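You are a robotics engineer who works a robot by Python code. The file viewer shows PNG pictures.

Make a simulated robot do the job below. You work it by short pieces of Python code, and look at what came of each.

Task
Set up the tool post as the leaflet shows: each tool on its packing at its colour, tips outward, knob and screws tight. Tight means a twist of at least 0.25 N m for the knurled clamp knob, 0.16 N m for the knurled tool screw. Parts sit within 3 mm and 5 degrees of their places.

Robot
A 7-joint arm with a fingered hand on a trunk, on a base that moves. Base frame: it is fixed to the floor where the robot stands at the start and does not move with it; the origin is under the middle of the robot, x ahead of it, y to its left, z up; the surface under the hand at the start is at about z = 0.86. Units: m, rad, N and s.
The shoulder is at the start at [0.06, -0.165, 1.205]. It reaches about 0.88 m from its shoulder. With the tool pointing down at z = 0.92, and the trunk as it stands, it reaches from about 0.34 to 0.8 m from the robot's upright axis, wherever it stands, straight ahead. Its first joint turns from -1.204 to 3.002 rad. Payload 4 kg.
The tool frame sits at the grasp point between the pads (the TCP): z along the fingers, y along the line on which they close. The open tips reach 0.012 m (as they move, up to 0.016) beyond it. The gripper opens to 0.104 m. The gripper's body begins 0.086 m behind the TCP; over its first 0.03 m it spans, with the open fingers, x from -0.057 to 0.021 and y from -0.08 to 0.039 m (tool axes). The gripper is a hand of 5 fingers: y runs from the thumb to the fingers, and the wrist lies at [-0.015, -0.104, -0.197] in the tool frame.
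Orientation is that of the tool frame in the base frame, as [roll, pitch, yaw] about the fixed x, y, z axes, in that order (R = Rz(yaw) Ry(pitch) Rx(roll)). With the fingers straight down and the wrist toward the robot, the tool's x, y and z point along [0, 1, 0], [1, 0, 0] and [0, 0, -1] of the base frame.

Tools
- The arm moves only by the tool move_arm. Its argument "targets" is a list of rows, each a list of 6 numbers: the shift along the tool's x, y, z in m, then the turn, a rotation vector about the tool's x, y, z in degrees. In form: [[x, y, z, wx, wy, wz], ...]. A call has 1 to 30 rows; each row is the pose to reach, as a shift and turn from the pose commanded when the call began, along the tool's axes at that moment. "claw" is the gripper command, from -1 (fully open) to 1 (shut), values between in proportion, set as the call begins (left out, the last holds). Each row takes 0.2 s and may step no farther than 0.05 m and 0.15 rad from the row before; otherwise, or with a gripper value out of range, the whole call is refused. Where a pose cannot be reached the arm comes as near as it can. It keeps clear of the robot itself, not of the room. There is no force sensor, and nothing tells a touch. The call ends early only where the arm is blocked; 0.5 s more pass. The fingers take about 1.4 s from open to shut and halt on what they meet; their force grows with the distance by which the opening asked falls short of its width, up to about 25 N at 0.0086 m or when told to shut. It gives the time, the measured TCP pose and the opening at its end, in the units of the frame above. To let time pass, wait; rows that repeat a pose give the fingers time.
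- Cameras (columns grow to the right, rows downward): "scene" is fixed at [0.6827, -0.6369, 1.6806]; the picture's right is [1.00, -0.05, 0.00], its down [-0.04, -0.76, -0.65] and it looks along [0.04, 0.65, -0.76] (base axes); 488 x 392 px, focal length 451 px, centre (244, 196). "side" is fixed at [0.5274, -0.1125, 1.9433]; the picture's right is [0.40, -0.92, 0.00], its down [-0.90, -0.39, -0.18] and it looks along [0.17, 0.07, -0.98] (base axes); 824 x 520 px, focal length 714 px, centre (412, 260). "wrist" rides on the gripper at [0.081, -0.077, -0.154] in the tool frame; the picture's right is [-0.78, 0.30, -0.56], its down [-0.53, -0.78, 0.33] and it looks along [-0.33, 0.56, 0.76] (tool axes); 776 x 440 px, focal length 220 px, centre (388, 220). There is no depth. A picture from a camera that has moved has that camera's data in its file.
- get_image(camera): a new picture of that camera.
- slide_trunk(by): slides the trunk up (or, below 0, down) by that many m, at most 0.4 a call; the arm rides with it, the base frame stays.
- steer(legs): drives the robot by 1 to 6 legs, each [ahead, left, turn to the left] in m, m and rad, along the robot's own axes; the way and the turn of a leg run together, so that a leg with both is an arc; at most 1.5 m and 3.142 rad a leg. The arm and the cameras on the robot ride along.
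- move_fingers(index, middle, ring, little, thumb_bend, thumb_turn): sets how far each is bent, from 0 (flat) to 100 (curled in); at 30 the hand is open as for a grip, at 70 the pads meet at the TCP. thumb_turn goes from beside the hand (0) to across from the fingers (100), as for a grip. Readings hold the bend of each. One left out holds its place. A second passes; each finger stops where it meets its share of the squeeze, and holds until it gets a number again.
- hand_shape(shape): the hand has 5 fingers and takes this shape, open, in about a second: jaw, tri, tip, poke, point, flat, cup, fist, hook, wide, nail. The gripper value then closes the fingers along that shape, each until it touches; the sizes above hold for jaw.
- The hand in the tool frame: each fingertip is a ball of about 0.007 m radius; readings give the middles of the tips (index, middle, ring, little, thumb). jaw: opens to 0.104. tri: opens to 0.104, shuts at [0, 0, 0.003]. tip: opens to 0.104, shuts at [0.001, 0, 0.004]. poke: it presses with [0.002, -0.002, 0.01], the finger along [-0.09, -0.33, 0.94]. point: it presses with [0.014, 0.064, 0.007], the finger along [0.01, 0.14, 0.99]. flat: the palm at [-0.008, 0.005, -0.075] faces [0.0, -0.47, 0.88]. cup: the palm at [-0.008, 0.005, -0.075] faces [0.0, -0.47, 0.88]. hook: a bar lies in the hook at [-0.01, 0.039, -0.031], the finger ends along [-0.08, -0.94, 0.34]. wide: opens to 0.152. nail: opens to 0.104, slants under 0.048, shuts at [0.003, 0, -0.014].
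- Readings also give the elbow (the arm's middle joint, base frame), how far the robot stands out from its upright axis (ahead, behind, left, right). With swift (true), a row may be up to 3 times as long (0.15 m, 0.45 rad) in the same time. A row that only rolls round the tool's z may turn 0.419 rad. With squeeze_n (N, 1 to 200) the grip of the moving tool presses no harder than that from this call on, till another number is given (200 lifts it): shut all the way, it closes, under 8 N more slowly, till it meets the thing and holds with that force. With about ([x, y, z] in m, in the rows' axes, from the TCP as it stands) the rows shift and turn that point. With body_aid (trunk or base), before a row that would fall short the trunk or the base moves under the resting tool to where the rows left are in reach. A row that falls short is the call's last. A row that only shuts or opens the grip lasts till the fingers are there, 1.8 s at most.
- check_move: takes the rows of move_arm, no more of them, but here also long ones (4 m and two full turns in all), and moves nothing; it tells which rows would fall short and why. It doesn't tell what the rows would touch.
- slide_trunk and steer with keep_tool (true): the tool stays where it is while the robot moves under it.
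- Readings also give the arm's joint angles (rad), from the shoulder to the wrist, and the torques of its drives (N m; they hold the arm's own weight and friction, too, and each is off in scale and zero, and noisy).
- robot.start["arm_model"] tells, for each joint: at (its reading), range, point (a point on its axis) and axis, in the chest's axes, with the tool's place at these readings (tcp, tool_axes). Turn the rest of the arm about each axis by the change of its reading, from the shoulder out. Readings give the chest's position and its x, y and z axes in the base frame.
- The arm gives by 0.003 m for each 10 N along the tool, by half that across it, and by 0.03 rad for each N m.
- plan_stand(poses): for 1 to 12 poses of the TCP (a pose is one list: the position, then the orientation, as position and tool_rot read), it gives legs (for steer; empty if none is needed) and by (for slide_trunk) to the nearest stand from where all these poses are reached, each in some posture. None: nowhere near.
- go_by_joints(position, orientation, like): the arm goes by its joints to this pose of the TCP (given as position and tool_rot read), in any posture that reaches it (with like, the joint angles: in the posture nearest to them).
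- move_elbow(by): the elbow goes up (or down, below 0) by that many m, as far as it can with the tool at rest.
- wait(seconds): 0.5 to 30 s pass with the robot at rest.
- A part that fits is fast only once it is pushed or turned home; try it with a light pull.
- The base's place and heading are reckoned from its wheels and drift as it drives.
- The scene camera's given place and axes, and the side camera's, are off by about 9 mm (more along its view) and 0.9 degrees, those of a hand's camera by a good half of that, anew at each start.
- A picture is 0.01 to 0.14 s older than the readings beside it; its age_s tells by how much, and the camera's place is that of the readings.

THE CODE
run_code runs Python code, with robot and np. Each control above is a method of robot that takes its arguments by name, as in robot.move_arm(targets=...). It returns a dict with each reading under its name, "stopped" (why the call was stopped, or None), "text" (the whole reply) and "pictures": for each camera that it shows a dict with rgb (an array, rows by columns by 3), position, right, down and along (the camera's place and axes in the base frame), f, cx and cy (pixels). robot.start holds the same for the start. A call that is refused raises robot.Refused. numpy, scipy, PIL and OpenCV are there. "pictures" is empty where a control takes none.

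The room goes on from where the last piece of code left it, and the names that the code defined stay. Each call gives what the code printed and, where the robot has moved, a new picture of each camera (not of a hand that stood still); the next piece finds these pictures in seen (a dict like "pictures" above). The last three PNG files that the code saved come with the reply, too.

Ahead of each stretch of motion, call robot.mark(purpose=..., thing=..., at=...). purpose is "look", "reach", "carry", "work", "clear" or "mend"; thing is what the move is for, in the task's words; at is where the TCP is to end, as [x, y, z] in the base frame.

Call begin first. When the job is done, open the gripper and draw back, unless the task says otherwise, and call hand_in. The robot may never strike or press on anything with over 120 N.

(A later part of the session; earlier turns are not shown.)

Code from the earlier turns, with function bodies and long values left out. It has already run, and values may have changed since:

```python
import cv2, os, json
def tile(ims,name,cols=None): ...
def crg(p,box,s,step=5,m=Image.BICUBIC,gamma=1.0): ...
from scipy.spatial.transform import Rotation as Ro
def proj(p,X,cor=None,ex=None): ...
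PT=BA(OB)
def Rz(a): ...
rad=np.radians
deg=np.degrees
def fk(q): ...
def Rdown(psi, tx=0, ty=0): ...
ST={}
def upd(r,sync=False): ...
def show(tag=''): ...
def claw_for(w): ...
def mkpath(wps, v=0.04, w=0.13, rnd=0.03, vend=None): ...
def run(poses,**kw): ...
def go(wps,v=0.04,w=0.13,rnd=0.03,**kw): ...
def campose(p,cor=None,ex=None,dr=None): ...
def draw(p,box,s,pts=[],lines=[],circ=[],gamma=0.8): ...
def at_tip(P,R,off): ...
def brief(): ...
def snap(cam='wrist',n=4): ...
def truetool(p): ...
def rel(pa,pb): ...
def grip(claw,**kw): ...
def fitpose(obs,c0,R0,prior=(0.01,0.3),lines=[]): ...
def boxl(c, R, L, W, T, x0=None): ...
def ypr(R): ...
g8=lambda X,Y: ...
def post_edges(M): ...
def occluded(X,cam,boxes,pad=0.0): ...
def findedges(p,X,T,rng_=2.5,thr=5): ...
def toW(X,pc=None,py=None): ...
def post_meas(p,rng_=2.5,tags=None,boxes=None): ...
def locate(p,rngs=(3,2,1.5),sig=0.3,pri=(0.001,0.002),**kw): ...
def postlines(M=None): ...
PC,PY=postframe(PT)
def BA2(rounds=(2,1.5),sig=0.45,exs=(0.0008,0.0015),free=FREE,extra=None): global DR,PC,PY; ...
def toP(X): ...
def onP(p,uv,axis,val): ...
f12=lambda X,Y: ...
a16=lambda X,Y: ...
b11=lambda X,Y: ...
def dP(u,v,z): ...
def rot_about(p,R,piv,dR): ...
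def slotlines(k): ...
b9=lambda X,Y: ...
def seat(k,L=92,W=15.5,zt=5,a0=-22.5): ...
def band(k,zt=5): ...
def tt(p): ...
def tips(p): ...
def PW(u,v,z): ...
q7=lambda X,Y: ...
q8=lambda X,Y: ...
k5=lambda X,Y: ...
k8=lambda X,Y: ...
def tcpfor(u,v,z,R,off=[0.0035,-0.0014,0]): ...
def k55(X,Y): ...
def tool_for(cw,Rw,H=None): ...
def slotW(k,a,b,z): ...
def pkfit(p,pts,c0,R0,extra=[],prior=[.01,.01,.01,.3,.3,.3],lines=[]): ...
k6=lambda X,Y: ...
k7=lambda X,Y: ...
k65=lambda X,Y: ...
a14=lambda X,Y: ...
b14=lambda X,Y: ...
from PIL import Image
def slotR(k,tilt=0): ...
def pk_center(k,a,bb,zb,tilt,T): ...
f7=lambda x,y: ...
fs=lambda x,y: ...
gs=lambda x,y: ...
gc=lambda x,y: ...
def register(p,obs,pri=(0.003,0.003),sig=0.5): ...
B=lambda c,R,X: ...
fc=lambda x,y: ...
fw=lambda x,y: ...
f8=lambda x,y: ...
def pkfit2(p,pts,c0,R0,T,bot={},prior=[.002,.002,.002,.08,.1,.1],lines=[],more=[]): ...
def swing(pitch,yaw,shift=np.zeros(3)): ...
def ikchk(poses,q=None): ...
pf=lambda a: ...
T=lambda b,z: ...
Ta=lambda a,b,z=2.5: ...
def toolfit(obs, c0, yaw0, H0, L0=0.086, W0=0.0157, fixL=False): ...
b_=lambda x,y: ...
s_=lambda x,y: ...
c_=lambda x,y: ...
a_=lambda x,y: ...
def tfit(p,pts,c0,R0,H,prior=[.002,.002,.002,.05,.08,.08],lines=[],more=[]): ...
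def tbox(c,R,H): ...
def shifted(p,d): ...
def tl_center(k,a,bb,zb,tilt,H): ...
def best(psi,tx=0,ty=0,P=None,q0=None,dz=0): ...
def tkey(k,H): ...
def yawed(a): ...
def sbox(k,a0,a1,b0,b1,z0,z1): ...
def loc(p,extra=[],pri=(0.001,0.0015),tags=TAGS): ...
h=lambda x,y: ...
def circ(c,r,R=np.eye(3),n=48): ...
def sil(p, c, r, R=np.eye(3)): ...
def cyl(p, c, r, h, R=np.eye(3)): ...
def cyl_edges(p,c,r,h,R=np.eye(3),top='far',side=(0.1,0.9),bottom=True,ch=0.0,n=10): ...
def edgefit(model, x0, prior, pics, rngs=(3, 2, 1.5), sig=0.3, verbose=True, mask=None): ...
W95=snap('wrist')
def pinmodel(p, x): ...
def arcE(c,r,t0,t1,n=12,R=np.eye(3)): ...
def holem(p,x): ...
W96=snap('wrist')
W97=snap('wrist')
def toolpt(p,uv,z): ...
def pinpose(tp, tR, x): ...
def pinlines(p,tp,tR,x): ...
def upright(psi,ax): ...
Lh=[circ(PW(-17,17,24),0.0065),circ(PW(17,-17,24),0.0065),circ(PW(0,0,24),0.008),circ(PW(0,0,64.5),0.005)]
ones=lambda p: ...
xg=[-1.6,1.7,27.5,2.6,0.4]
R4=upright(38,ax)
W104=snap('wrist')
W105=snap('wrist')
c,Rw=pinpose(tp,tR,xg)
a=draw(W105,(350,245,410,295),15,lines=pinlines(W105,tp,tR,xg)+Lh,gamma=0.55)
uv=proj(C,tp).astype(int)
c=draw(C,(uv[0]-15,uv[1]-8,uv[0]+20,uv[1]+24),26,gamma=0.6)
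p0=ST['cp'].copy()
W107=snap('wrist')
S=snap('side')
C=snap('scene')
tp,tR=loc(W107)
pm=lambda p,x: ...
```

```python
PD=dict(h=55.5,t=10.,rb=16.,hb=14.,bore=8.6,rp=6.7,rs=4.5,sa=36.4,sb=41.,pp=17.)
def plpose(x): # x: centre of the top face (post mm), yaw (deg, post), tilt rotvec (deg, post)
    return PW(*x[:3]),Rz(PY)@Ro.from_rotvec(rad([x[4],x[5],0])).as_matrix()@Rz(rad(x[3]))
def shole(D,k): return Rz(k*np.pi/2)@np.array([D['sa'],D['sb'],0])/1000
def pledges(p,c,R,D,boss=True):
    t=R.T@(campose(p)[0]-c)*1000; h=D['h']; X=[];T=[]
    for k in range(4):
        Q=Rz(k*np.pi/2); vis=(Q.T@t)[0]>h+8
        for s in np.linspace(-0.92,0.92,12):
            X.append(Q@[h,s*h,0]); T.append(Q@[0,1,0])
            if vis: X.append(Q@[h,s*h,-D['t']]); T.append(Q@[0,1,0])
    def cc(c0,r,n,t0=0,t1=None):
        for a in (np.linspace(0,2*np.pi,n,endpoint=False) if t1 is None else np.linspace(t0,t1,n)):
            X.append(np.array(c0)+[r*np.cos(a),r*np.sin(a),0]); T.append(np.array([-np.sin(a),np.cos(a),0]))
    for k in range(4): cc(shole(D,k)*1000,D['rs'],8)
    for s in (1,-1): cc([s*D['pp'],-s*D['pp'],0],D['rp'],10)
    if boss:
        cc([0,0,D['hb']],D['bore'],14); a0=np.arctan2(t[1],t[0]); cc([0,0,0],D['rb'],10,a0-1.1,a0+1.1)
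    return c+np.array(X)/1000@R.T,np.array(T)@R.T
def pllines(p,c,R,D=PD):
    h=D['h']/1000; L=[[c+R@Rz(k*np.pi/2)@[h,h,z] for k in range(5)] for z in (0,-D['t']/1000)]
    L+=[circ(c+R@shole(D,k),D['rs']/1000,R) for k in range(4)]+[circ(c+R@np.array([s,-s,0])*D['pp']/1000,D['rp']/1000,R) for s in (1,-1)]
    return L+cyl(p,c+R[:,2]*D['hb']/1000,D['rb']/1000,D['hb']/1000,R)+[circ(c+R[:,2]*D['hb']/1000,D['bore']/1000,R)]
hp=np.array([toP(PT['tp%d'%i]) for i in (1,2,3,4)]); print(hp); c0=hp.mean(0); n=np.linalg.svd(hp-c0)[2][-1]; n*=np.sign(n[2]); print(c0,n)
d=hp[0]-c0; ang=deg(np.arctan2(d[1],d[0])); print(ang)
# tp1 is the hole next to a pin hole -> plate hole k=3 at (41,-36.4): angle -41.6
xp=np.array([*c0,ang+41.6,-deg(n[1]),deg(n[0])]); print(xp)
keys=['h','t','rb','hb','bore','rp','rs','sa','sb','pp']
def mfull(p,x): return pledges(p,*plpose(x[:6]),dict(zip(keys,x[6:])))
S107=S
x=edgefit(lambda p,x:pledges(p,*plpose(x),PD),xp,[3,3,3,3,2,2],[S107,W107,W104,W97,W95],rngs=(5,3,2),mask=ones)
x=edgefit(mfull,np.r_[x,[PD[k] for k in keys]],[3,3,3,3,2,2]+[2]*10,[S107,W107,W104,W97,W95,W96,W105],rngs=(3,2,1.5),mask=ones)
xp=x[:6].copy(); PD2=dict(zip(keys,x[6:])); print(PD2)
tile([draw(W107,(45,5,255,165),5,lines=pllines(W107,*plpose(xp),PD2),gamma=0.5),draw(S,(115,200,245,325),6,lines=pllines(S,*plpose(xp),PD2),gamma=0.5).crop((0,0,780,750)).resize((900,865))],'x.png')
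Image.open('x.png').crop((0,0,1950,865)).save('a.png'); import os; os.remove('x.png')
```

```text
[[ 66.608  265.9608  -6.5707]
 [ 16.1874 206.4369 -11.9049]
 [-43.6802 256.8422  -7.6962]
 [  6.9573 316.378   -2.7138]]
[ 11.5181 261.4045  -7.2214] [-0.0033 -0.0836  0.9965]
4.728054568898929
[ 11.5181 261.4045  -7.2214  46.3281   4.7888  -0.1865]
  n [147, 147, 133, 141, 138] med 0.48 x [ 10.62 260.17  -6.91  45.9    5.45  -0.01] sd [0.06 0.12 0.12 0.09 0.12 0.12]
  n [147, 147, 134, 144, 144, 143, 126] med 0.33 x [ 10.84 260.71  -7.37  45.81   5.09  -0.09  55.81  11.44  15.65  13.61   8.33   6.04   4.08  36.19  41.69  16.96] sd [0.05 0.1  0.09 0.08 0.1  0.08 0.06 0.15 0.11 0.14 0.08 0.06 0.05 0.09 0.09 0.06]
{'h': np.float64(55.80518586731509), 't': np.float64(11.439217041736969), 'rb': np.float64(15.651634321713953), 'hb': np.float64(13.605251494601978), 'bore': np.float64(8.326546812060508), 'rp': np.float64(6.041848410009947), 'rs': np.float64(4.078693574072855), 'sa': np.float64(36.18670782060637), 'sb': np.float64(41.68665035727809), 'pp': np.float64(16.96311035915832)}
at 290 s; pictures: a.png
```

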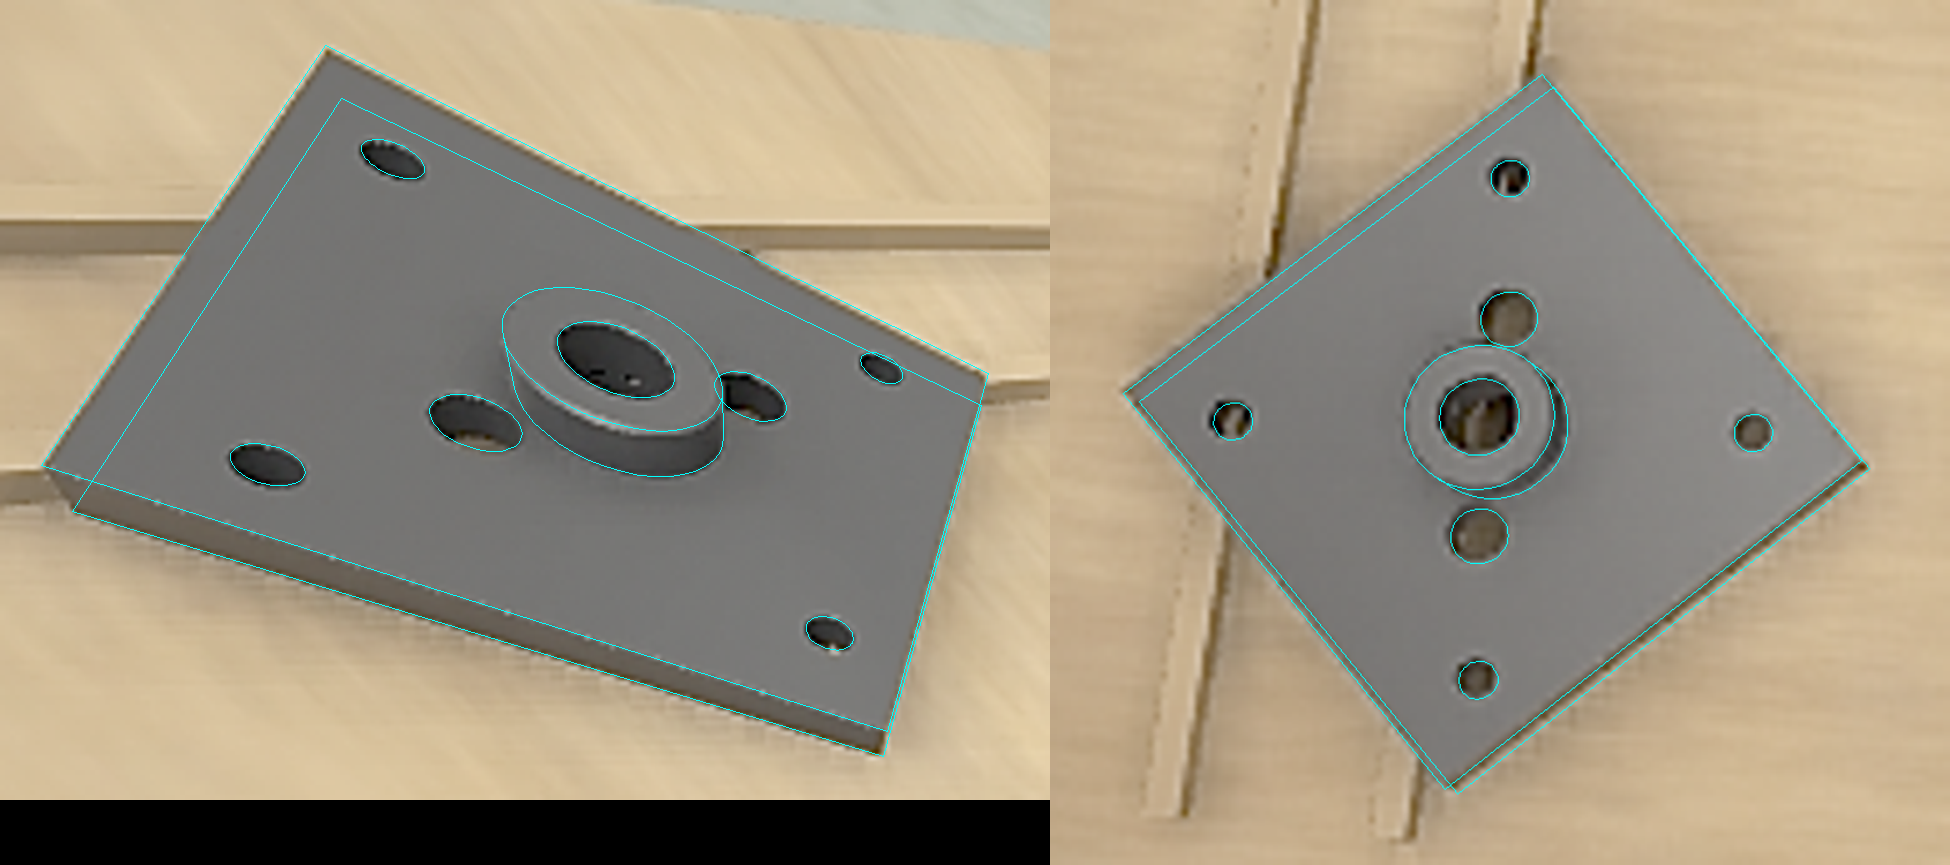

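```python
PD.update(h=55.6,t=11.5,rb=15.8,hb=13.7,bore=8.4,rp=6.2,rs=4.1,sa=36.2,sb=41.7,pp=17.)
r=ST['r']; Rc=np.array(r['chest axes']).T; pc=np.array(r['chest position']); q0=np.array(r['joint angles']); mid=np.array([0,0,0.0035])
cP,RP=plpose(xp); print(cP)
for name,P in [('plate',cP+[0,0,0.008]),('plate up',cP+[0,0,0.09]),('post hi',PW(0,0,95)),('post lo',PW(0,0,43))]:
    print(name); q=q0.copy()
    for psi in [38,55,65,75,85]:
        ok,m,q_=best(psi,P=P,q0=q); q=q_ if ok else q; print('  ',psi,ok,m,q_)
    q=q0.copy()
    for psi in [10,-20,-45,-72,-95,-118]:
        ok,m,q_=best(psi,P=P,q0=q); q=q_ if ok else q; print('  ',psi,ok,m,q_)
```

```text
[0.5632 0.2681 0.8908]
plate
   38 True 0.57 [ 1.56  0.44 -1.86  1.69 -2.29  1.11 -1.71]
   55 True 0.63 [ 1.5   0.52 -1.78  1.69 -2.23  0.94 -2.09]
   65 True 0.69 [ 1.53  0.54 -1.81  1.66 -2.11  0.81 -2.32]
   75 True 0.45 [ 1.64  0.52 -1.97  1.62 -1.89  0.62 -2.55]
   85 True 0.07 [ 1.67  0.51 -2.03  1.56 -1.61  0.53 -2.93]
   10 True 0.63 [ 1.61  0.28 -1.93  1.6  -2.19  1.38 -1.24]
   -20 True 0.45 [ 1.67  0.09 -2.02  1.38 -1.91  1.56 -0.87]
   -45 True 0.34 [ 1.67 -0.04 -2.09  1.13 -1.64  1.67 -0.63]
   -72 True 0.21 [ 1.62 -0.16 -2.15  0.8  -1.38  1.79 -0.42]
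   -95 True 0.09 [ 1.53 -0.26 -2.18  0.44 -1.2   1.92 -0.27]
   -118 False 0.07 [ 1.54 -0.26 -2.36  0.33 -0.82  1.94  0.01]
plate up
   38 True 0.74 [ 1.7   0.46 -1.79  1.74 -2.12  1.19 -1.79]
   55 True 0.78 [ 1.65  0.54 -1.72  1.73 -2.06  1.03 -2.15]
   65 True 0.63 [ 1.69  0.56 -1.78  1.7  -1.93  0.9  -2.38]
   75 True 0.36 [ 1.78  0.55 -1.91  1.66 -1.72  0.73 -2.64]
   85 True 0.03 [ 1.69  0.57 -1.8   1.61 -1.57  0.76 -2.98]
   10 True 0.6 [ 1.8   0.29 -1.92  1.65 -2.01  1.41 -1.3 ]
   -20 True 0.44 [ 1.87  0.1  -2.05  1.43 -1.73  1.57 -0.92]
   -45 True 0.31 [ 1.87 -0.04 -2.13  1.18 -1.47  1.69 -0.68]
   -72 True 0.17 [ 1.81 -0.16 -2.21  0.87 -1.2   1.84 -0.46]
   -95 True 0.04 [ 1.73 -0.23 -2.28  0.56 -1.    1.97 -0.26]
   -118 False 0.0 [ 1.71 -0.28 -2.57  0.38 -0.56  2.01 -0.02]
post hi
   38 True 0.38 [ 1.67  1.26 -1.71  2.13 -2.07  1.09 -2.22]
   55 True 0.35 [ 1.78  1.3  -1.83  2.06 -1.84  0.9  -2.65]
   65 True 0.06 [ 1.83  1.29 -1.9   2.01 -1.65  0.84 -2.94]
   75 False 0.0 [ 2.37  1.13 -2.57  2.04 -1.54  0.58 -3.  ]
   85 False 0.0 [ 2.58  1.02 -2.57  2.12 -1.57  0.4  -3.  ]
   10 True 0.35 [ 1.78  1.12 -1.83  2.16 -2.19  1.4  -1.61]
   -20 True 0.4 [ 1.97  0.9  -2.07  2.07 -2.01  1.61 -1.05]
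   -45 True 0.32 [ 2.04  0.72 -2.19  1.92 -1.75  1.69 -0.68]
   -72 True 0.26 [ 2.04  0.6  -2.25  1.72 -1.46  1.75 -0.37]
   -95 True 0.22 [ 2.02  0.55 -2.28  1.55 -1.23  1.79 -0.13]
   -118 True 0.18 [ 1.98  0.55 -2.29  1.4  -1.03  1.82  0.13]
post lo
   38 True 0.4 [ 1.51  1.25 -1.7   2.11 -2.21  1.01 -2.16]
   55 True 0.41 [ 1.66  1.28 -1.87  2.05 -1.97  0.79 -2.59]
   65 True 0.1 [ 1.82  1.27 -2.05  1.99 -1.75  0.69 -2.9 ]
   75 False 0.0 [ 2.25  1.18 -2.57  2.06 -1.64  0.51 -3.  ]
   85 False 0.0 [ 2.19  1.08 -2.57  2.04 -1.71  0.43 -3.  ]
   10 True 0.37 [ 1.63  1.11 -1.83  2.14 -2.33  1.34 -1.56]
   -20 True 0.43 [ 1.8   0.9  -2.05  2.05 -2.14  1.58 -1.  ]
   -45 True 0.34 [ 1.89  0.73 -2.16  1.9  -1.85  1.66 -0.63]
   -72 True 0.29 [ 1.9   0.61 -2.22  1.7  -1.55  1.71 -0.32]
   -95 True 0.26 [ 1.88  0.56 -2.24  1.53 -1.31  1.75 -0.09]
   -118 True 0.24 [ 1.85  0.56 -2.24  1.38 -1.11  1.77  0.15]
at 290 s; pictures: none, as the robot has not moved
```

```python
nP=RP[:,2]
def onplane(psi,n):
    y=np.array([np.cos(rad(psi)),np.sin(rad(psi)),0]); y=y-n*(y@n); y/=np.linalg.norm(y); return np.c_[np.cross(y,-n),y,-n]
R5=onplane(74,nP); gpl=np.array([0,0.0,0.0113]); g=at_tip(cP,R5,gpl); hov=g+nP*0.028
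wps=[(PW(14,70,100),Rdown(50)),(hov+dP(0,-25,25),R5),(hov,R5)]
path=mkpath(wps,v=0.045,w=0.13,rnd=0.02); print(len(path)); ikchk(path)
robot.mark(purpose='reach',thing='top plate',at=list(map(float,g)))
run(path,claw=claw_for(0.05)); show(); print(ST['r']['fingertips'])
W108=snap('wrist'); S=snap('side'); C=snap('scene')
crg(W108,(270,180,470,380),5,step=10,gamma=0.6).save('a.png')
```

```text
8
ik [(True, np.float64(0.42)), (True, np.float64(0.47)), (True, np.float64(0.52)), (True, np.float64(0.57)), (True, np.float64(0.54)), (True, np.float64(0.46)), (True, np.float64(0.44)), (True, np.float64(0.48))] (True, np.float64(0.48)) [ 1.65  0.59 -1.92  1.68 -1.91  0.59 -2.52]
 t 292.2 p [0.5649 0.2654 0.9306] psi 73.8 err mm [0.7 0.7 0.7] deg [ 0.17 -0.06 -0.04] w 0.0473 stop None q [1.681, 0.585, -1.972, 1.698, -1.929, 0.565, -2.473]
[[0.0088, 0.0321, 0.0042], [-0.0092, 0.0324, 0.0038], [-0.0246, -0.0069, -0.0552], [-0.0373, -0.0084, -0.0621], [-0.0003, -0.0328, 0.0031]]
at 292 s; pictures: scene, wrist, side, a.png
```

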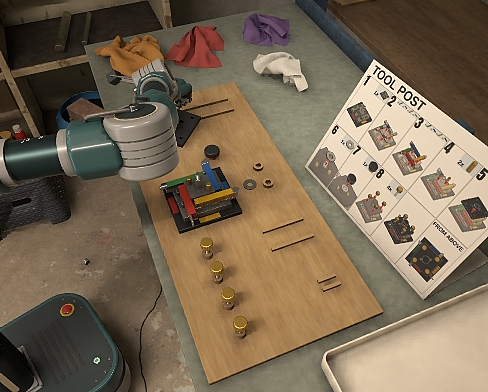

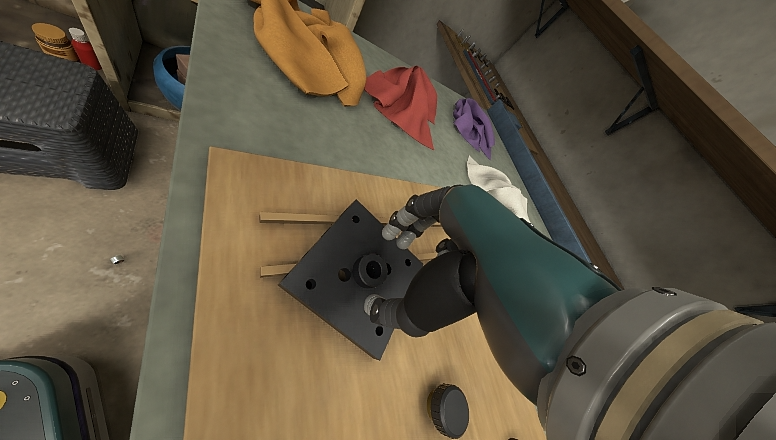

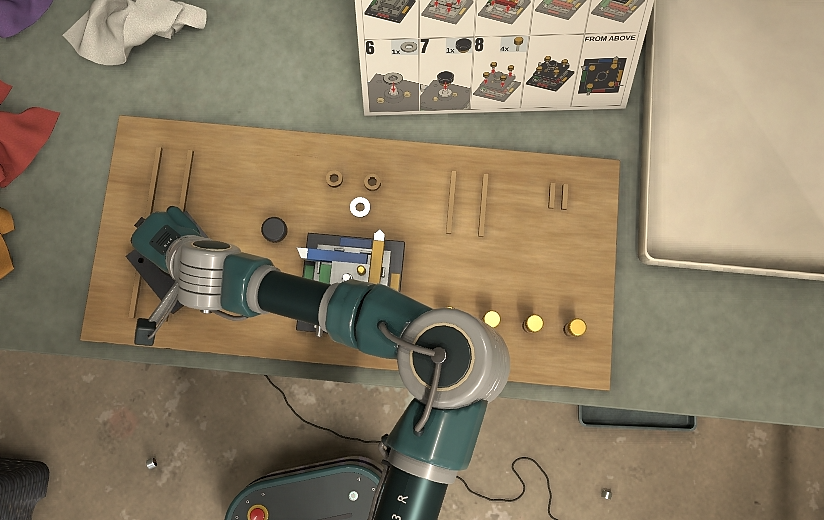

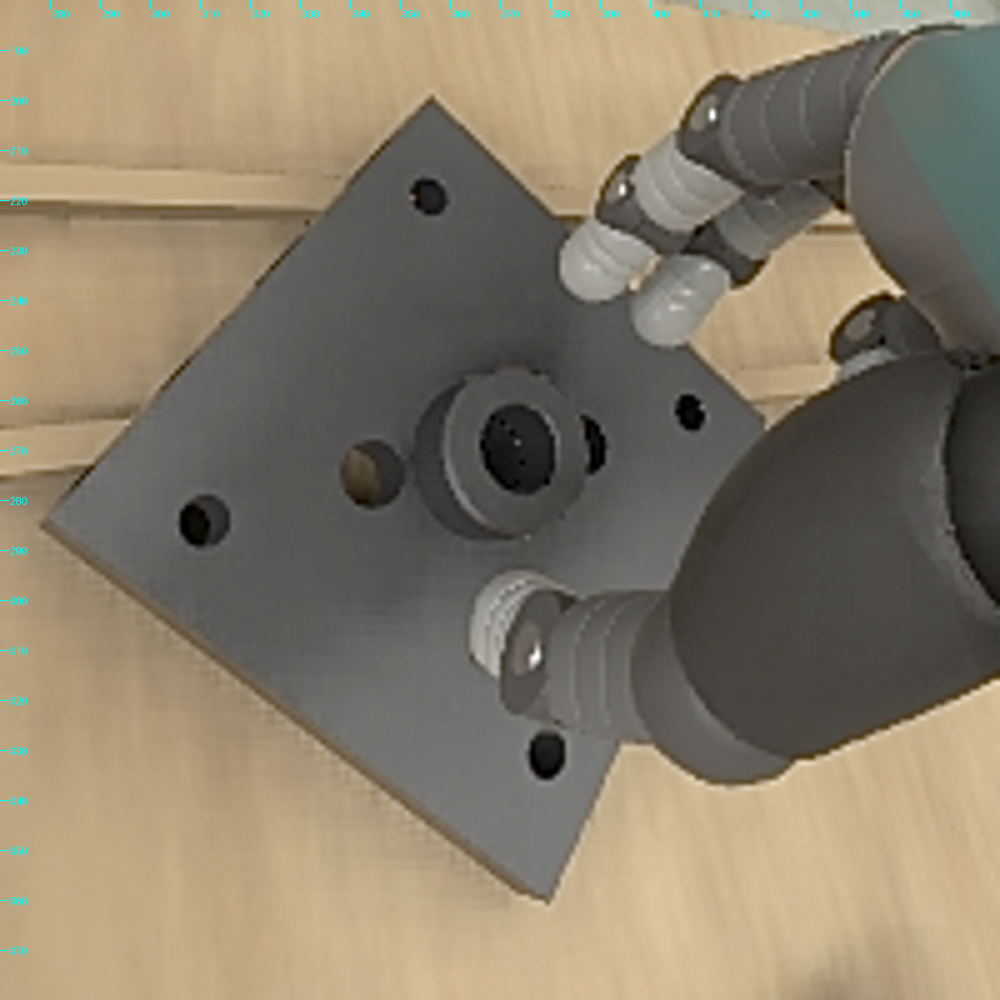

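```python
def hmask(p):
    m=np.ones((440,776),np.uint8); tp,tR=truetool(p)
    cv2.fillPoly(m,[np.array([(402,300),(408,280),(430,258),(435,215),(445,185),(776,185),(776,440),(540,440),(470,312),(415,340),(398,328)])],0)
    def cap(a,b,r):
        ua,ub=proj(p,tp+tR@a),proj(p,tp+tR@b); d=np.linalg.norm(tp+tR@a-campose(p)[0]); cv2.line(m,tuple(np.int32(ua)),tuple(np.int32(ub)),0,int(2*r*220/d)+5)
    t=p['tips']; cap(t[4],t[4]+[0,-0.008,-0.02],0.0095); cap(t[4]+[0,-0.008,-0.02],np.array([0,-0.035,-0.06]),0.0105)
    for i in (0,1):
        cap(t[i],t[i]+[0,0.012,-0.018],0.008); cap(t[i]+[0,0.012,-0.018],np.array([t[i][0],t[i][1]*0.6+0.028,-0.045]),0.009)
    return m
def bossmask(p,c,R):
    m=hmask(p); return m
def plfit(p,x0,pri=[3,3,3,3,2,2],rngs=(5,3,2,1.5),others=[]):
    def mdl(p,x):
        c,R=plpose(x); X,T=pledges(p,c,R,PD); return X,T
    return edgefit(mdl,x0,pri,[p]+others,rngs=rngs,mask=hmask)
x=plfit(W108,xp); cP2,RP2=plpose(x); tp,tR=truetool(W108); print(tR.T@(cP2-tp)*1000, deg(tR.T@RP2[:,2]))
im=draw(W108,(270,180,470,380),5,lines=pllines(W108,cP2,RP2),gamma=0.6); tile([im,Image.fromarray(hmask(W108)[180:380,270:470]*255).resize((900,900))],'a.png'); print((tp-ST['cp'])*1000)
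```

```text
n [126] med 0.11 x [ 11.38 262.47  -6.24  45.75   5.19   0.02] sd [0.13 0.08 0.28 0.11 0.23 0.27]
[-0.1857  1.4819 38.876 ] [ -0.269  -0.125 -57.295]
[-0.655   0.5965  0.6099]
at 292 s; pictures: a.png
```

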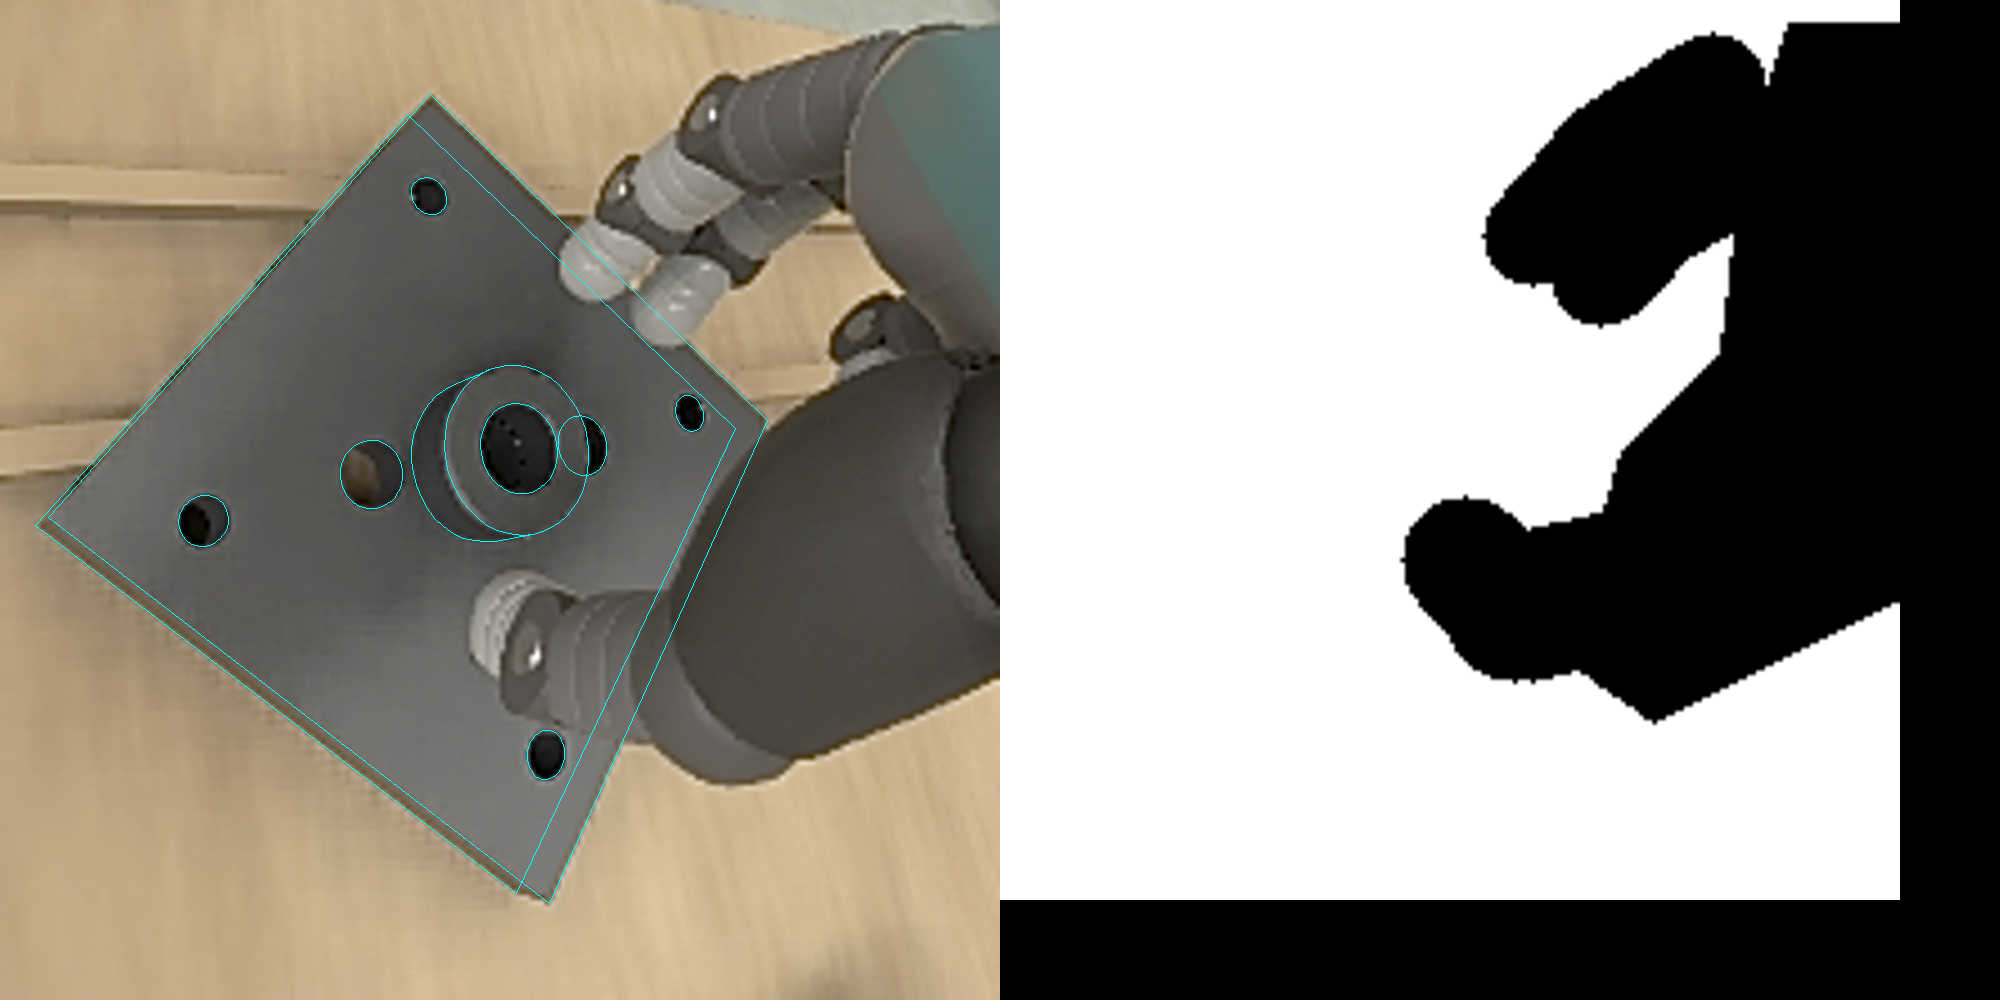

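```python
g=ST['cp']+R5@np.array([-0.0002,0.0007,0.0274])
go([(g,R5)],v=0.013,claw=claw_for(0.042)); show(); brief()
W109=snap('wrist'); x=plfit(W109,x); c_,R_=plpose(x); tp,tR=truetool(W109); rel=tR.T@(c_-tp)*1000; print(rel)
if abs(rel[0])<1.5 and 10<rel[2]<12.6:
    run([(g,R5)]*3,claw=1,squeeze_n=25); show(); print(ST['r']['fingertips']); brief()
    W110=snap('wrist'); x=plfit(W110,x); c_,R_=plpose(x); tp,tR=truetool(W110); print(tR.T@(c_-tp)*1000, deg(tR.T@R_[:,2]))
    crg(W110,(335,215,435,315),9,step=10,gamma=0.6).save('a.png')
```

```text
t 293.3 p [0.5658 0.2669 0.9026] psi 73.7 err mm [ 1.9 -0.8 -0.1] deg [ 0.05 -0.07  0.07] w 0.0407 stop None q [1.621, 0.565, -1.976, 1.665, -1.998, 0.536, -2.442]
   tips [0.0085, 0.0281, 0.004] [-0.0001, -0.0295, 0.0024] bend [54.0, 54.0, 95.0, 96.0, 54.0, 100.0] tq [16.07, 0.82, 8.94, -0.4, 0.08, -0.62, 0.06]
Traceback (most recent call last):
  File "code204", line 3, in <module>
    W109=snap('wrist'); x=plfit(W109,x); c_,R_=plpose(x); tp,tR=truetool(W109); rel=tR.T@(c_-tp)*1000; print(rel)
                          ~~~~~^^^^^^^^
  File "code203", line 15, in plfit
    return edgefit(mdl,x0,pri,[p]+others,rngs=rngs,mask=hmask)
  File "code178", line 35, in edgefit
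    s=least_squares(f,x,loss='cauchy',f_scale=1.0,x_scale=np.array(prior)); x=s.x
  File "code178", line 34, in <lambda>
    f=lambda y:np.concatenate([((proj(p,model(p,y)[0][i])-uv)*n).sum(1)/sig/1.5 for p,i,uv,n in M]+[(y-x0)/prior])
                                        ~~~~~~~~~~~~~^^^
IndexError: index 136 is out of bounds for axis 0 with size 136
at 293 s; pictures: scene, wrist, side
```

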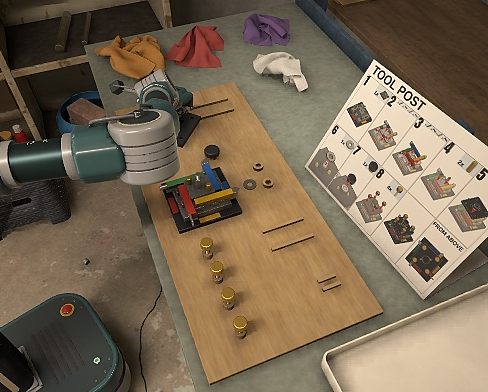

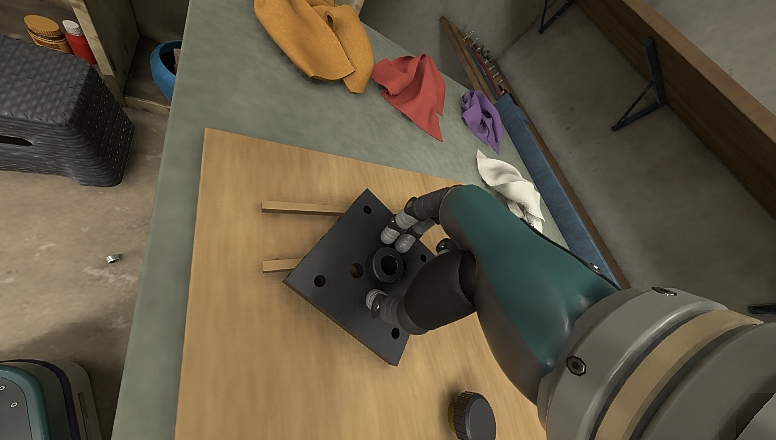

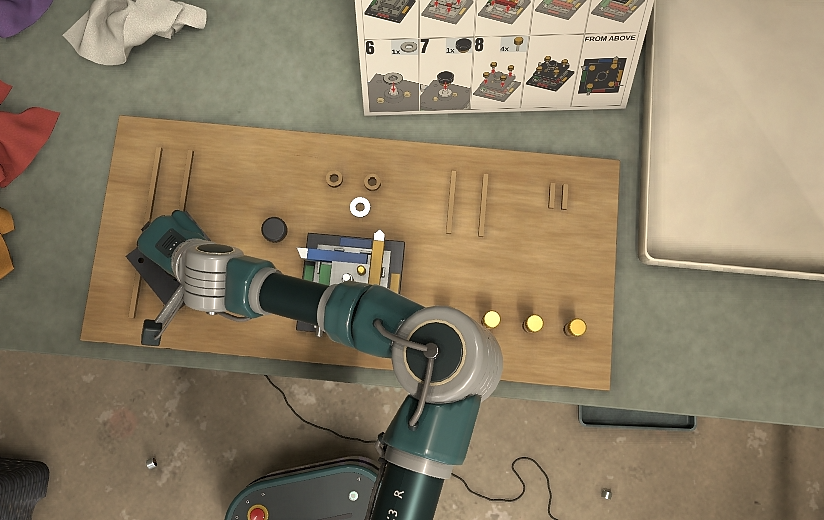

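```python
def pledges(p,c,R,D,boss=True,c0=None,R0=None):
    t=R.T@(campose(p)[0]-c)*1000; t0=t if c0 is None else R0.T@(campose(p)[0]-c0)*1000; h=D['h']; X=[];T=[]
    for k in range(4):
        Q=Rz(k*np.pi/2); vis=(Q.T@t0)[0]>h+25
        for s in np.linspace(-0.92,0.92,12):
            if vis or (Q.T@t0)[0]<h-3: X.append(Q@[h,s*h,0]); T.append(Q@[0,1,0])
            if vis: X.append(Q@[h,s*h,-D['t']]); T.append(Q@[0,1,0])
    def cc(c0,r,n,t0=0,t1=None):
        for a in (np.linspace(0,2*np.pi,n,endpoint=False) if t1 is None else np.linspace(t0,t1,n)):
            X.append(np.array(c0)+[r*np.cos(a),r*np.sin(a),0]); T.append(np.array([-np.sin(a),np.cos(a),0]))
    for k in range(4): cc(shole(D,k)*1000,D['rs'],8)
    for s in (1,-1):
        if s*(t0[0]-t0[1])>0 or p['name']!='wrist': cc([s*D['pp'],-s*D['pp'],0],D['rp'],10)
    if boss:
        cc([0,0,D['hb']],D['bore'],14); a0=np.arctan2(t0[1],t0[0]); cc([0,0,0],D['rb'],10,a0-1.1,a0+1.1)
    return c+np.array(X)/1000@R.T,np.array(T)@R.T
def plfit(p,x0,pri=[3,3,3,3,2,2],rngs=(5,3,2,1.5),others=[]):
    c0,R0=plpose(x0)
    return edgefit(lambda p,x:pledges(p,*plpose(x),PD,c0=c0,R0=R0),x0,pri,[p]+others,rngs=rngs,mask=hmask)
x=plfit(W109,x); c_,R_=plpose(x); tp,tR=truetool(W109); rel=tR.T@(c_-tp)*1000; print(rel)
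if abs(rel[0])<1.5 and 10<rel[2]<12.6:
    run([(g,R5)]*3,claw=1,squeeze_n=25); show(); print(ST['r']['fingertips']); brief()
    W110=snap('wrist'); x=plfit(W110,x); c_,R_=plpose(x); tp,tR=truetool(W110); print(tR.T@(c_-tp)*1000, deg(tR.T@R_[:,2]))
    crg(W110,(335,215,435,315),9,step=10,gamma=0.6).save('a.png')
```

```text
n [93] med 0.09 x [ 10.9  262.1   -6.79  45.6    5.26  -0.08] sd [0.16 0.07 0.25 0.12 0.19 0.28]
[ 0.5995  0.6153 11.7149]
 t 294.7 p [0.5659 0.267  0.9028] psi 73.6 err mm [ 2.  -0.7  0.1] deg [-0.07 -0.08  0.19] w 0.022 stop None q [1.621, 0.567, -1.976, 1.665, -2.002, 0.536, -2.44]
[[0.008, 0.0193, 0.0047], [-0.0095, 0.0185, 0.0042], [-0.0248, -0.0081, -0.0577], [-0.0364, -0.0084, -0.0637], [0.0003, -0.0205, 0.0035]]
   tips [0.008, 0.0193, 0.0047] [0.0003, -0.0205, 0.0035] bend [60.0, 62.0, 97.0, 98.0, 61.0, 100.0] tq [15.33, 1.62, 8.31, 0.37, 0.04, -0.43, 0.12]
  n [88] med 0.09 x [ 10.82 262.05  -6.7   45.65   5.24   0.04] sd [0.16 0.07 0.26 0.11 0.19 0.28]
[ 0.7437  0.3998 11.7768] [ -0.3364   0.0896 -57.2947]
at 295 s; pictures: scene, wrist, side, a.png
```

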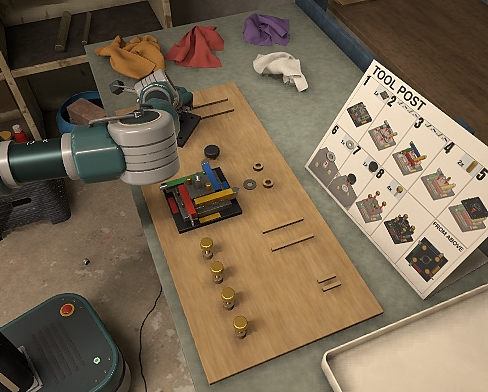

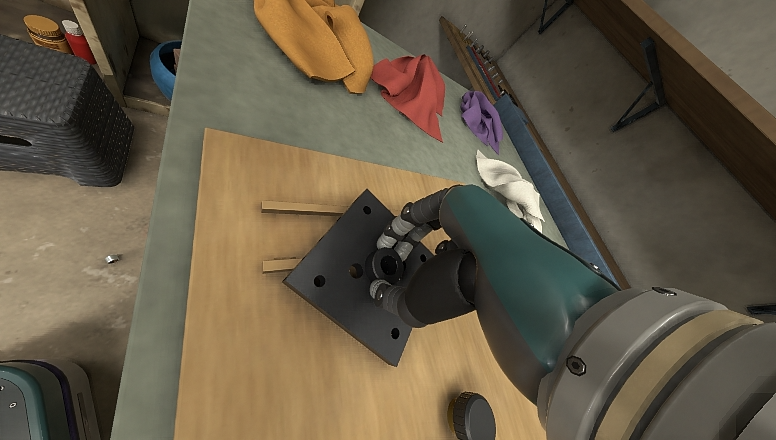

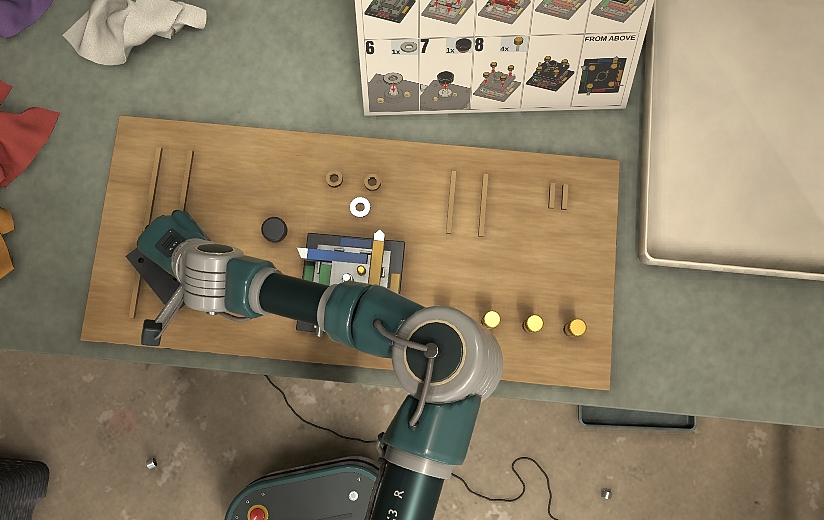

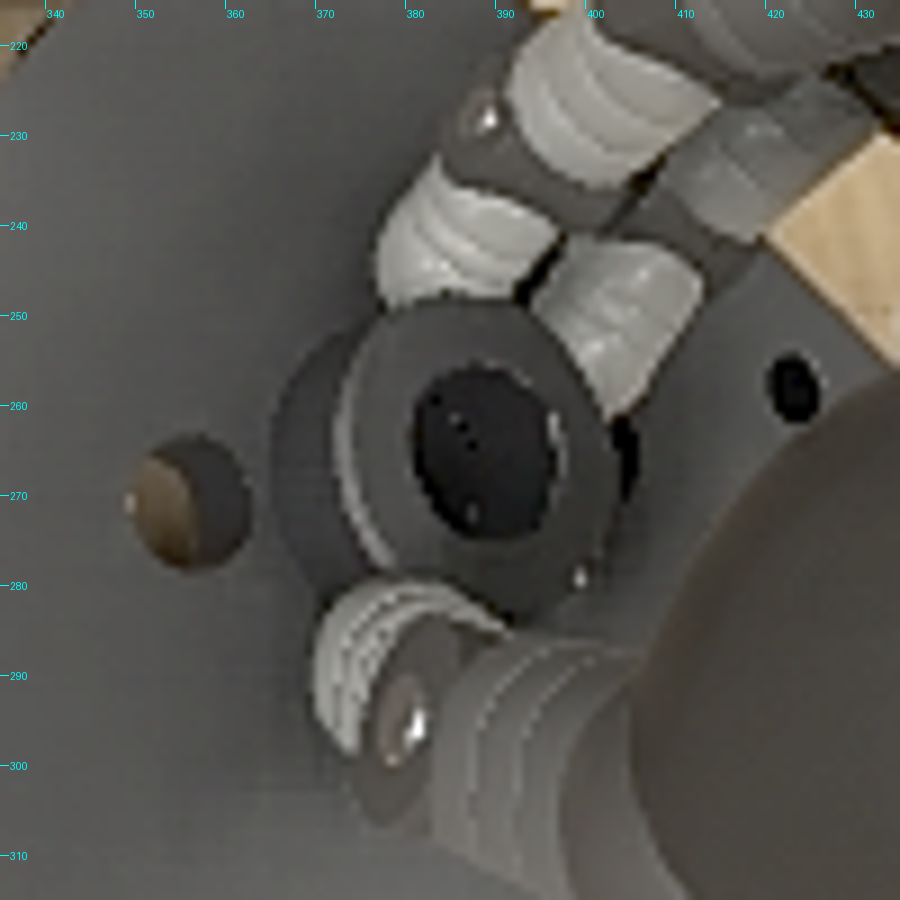

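```python
def plx(c,R):
    Q=Rz(PY).T@R; n=Q[:,2]; v=np.cross([0,0,1.],n); a=np.arcsin(np.linalg.norm(v)); v=v/(np.linalg.norm(v)+1e-12)*a
    Z=Ro.from_rotvec(v).as_matrix().T@Q; return np.r_[toP(c),deg(np.arctan2(Z[1,0],Z[0,0])),deg(v[:2])]
HP=(tR.T@(c_-tp),tR.T@R_)
def plhand(p,verbose=True,**kw):
    global HP
    tp,tR=truetool(p); x=plfit(p,plx(tp+tR@HP[0],tR@HP[1]),**kw); c,R=plpose(x); HP=(tR.T@(c-tp),tR.T@R)
    print('  in hand',np.round(HP[0]*1000,1),'lean',np.round(deg(HP[1][:2,2]),2),'yaw %.2f'%deg(np.arctan2(HP[1][1,0],HP[1][0,0]))); return x
plhand(W110)
robot.mark(purpose='carry',thing='top plate',at=list(map(float,PW(0,0,47))))
run([(g+[0,0,z/1000],R5) for z in (2,5,9,14,20)]); show(); print(ST['r']['fingertips']); brief()
W111=snap('wrist'); x=plhand(W111)
draw(W111,(270,180,470,380),5,lines=pllines(W111,*plpose(x)),gamma=0.6).save('a.png')
```

```text
n [89] med 0.09 x [ 10.82 262.05  -6.69  45.65   5.24   0.05] sd [0.16 0.07 0.26 0.11 0.19 0.28]
  in hand [ 0.7  0.4 11.8] lean [-0.34  0.09] yaw 101.29
 t 296.3 p [0.5646 0.2672 0.9231] psi 73.8 err mm [ 0.7 -0.5  0.4] deg [-0.01 -0.06  0.01] w 0.0183 stop None q [1.662, 0.576, -1.967, 1.688, -1.955, 0.564, -2.461]
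[[0.01, 0.0178, 0.0055], [-0.0099, 0.0182, 0.0042], [-0.025, -0.0035, -0.0662], [-0.0371, -0.0054, -0.0715], [0.0001, -0.0199, 0.0031]]
   tips [0.01, 0.0178, 0.0055] [0.0001, -0.0199, 0.0031] bend [60.0, 62.0, 100.0, 100.0, 61.0, 100.0] tq [21.23, 1.25, 13.56, -1.12, -0.07, -1.94, 0.21]
  n [84] med 0.09 x [ 11.95 260.61  11.76  44.74   2.19  -1.36] sd [0.17 0.08 0.28 0.14 0.22 0.3 ]
  in hand [-0.3  0.5 13.6] lean [2.5  1.69] yaw 102.18
at 296 s; pictures: scene, wrist, side, a.png
```

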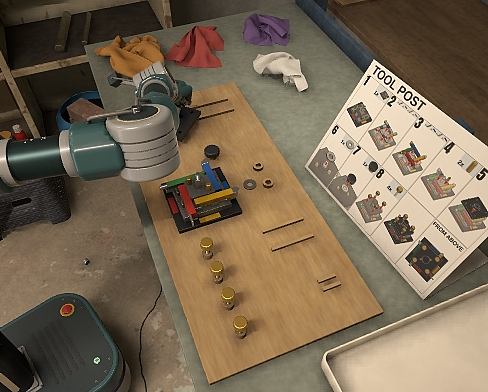

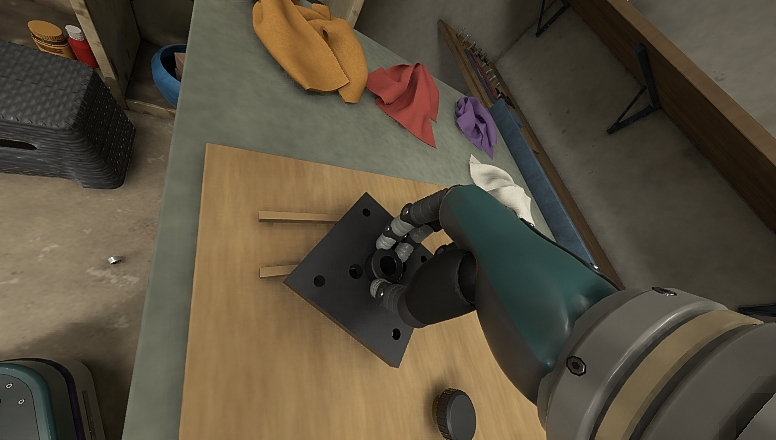

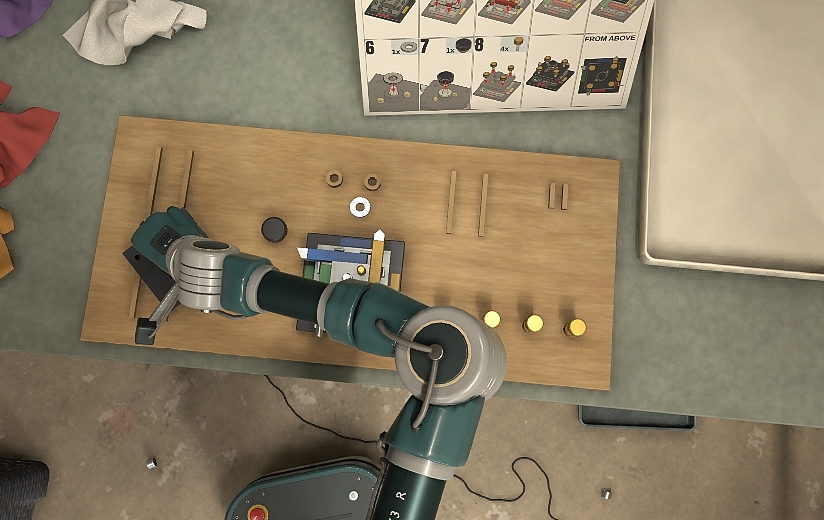

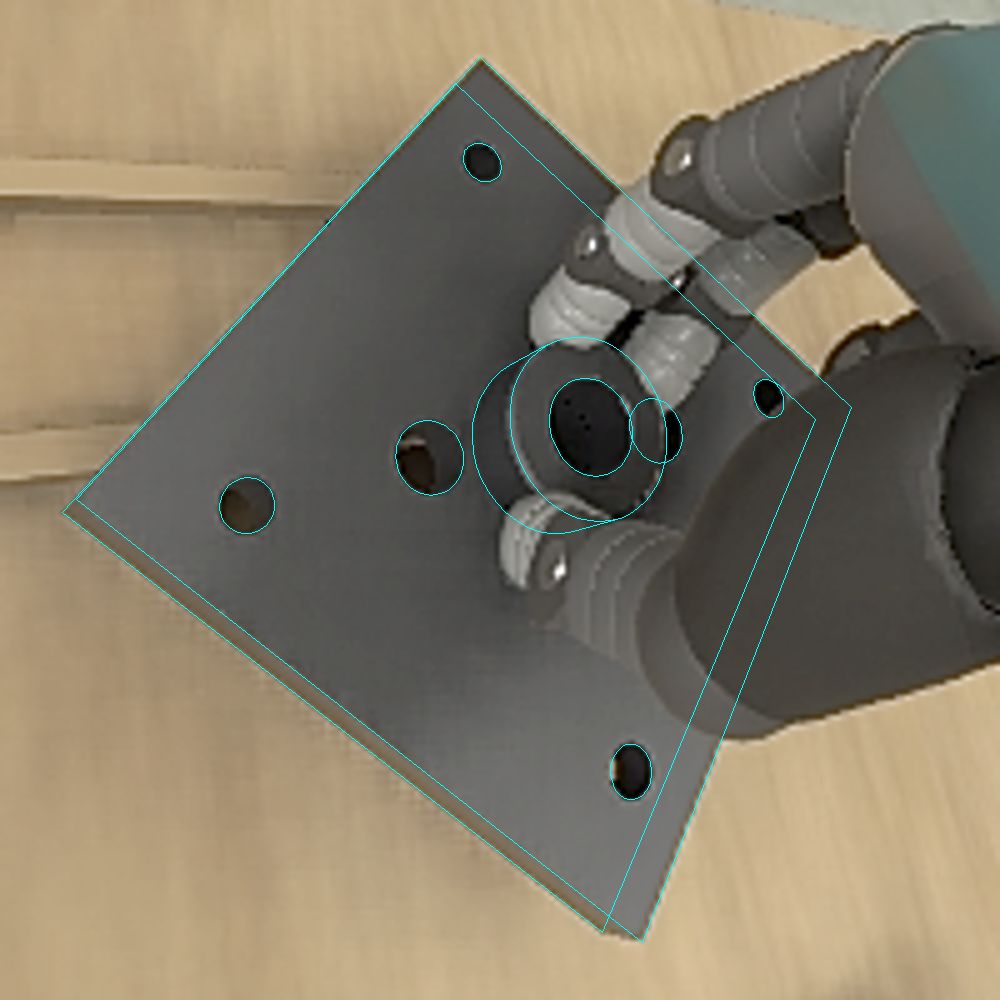

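```python
upd(robot.wait(seconds=2)); show(); print(ST['r']['fingertips']); brief()
W112=snap('wrist'); x=plhand(W112)
q=np.array(ST['r']['joint angles']); P,Rr,ps,axs=fk(q); Jz=np.cross(axs,P-ps)[:,2]; print('lever',np.round(Jz,3))
```

```text
t 298.3 p [0.5647 0.2673 0.9228] psi 73.8 err mm [ 0.8 -0.4  0.1] deg [-0.01 -0.06  0.01] w 0.0191 stop None q [1.66, 0.576, -1.967, 1.688, -1.955, 0.564, -2.461]
[[0.0096, 0.0185, 0.0033], [-0.0099, 0.0182, 0.0042], [-0.025, -0.0035, -0.0662], [-0.0371, -0.0054, -0.0715], [0.0001, -0.0199, 0.0031]]
   tips [0.0096, 0.0185, 0.0033] [0.0001, -0.0199, 0.0031] bend [61.0, 62.0, 100.0, 100.0, 61.0, 100.0] tq [21.4, 1.73, 14.31, -1.15, -0.07, -1.91, 0.12]
  n [85] med 0.09 x [ 12.17 260.44  11.65  43.95   2.5   -1.34] sd [0.16 0.08 0.28 0.12 0.21 0.29]
  in hand [-0.6  0.3 13.5] lean [2.35 1.45] yaw 102.96
lever [ 0.528  0.018  0.439 -0.032 -0.022 -0.105  0.011]
at 298 s; pictures: scene, wrist, side
```

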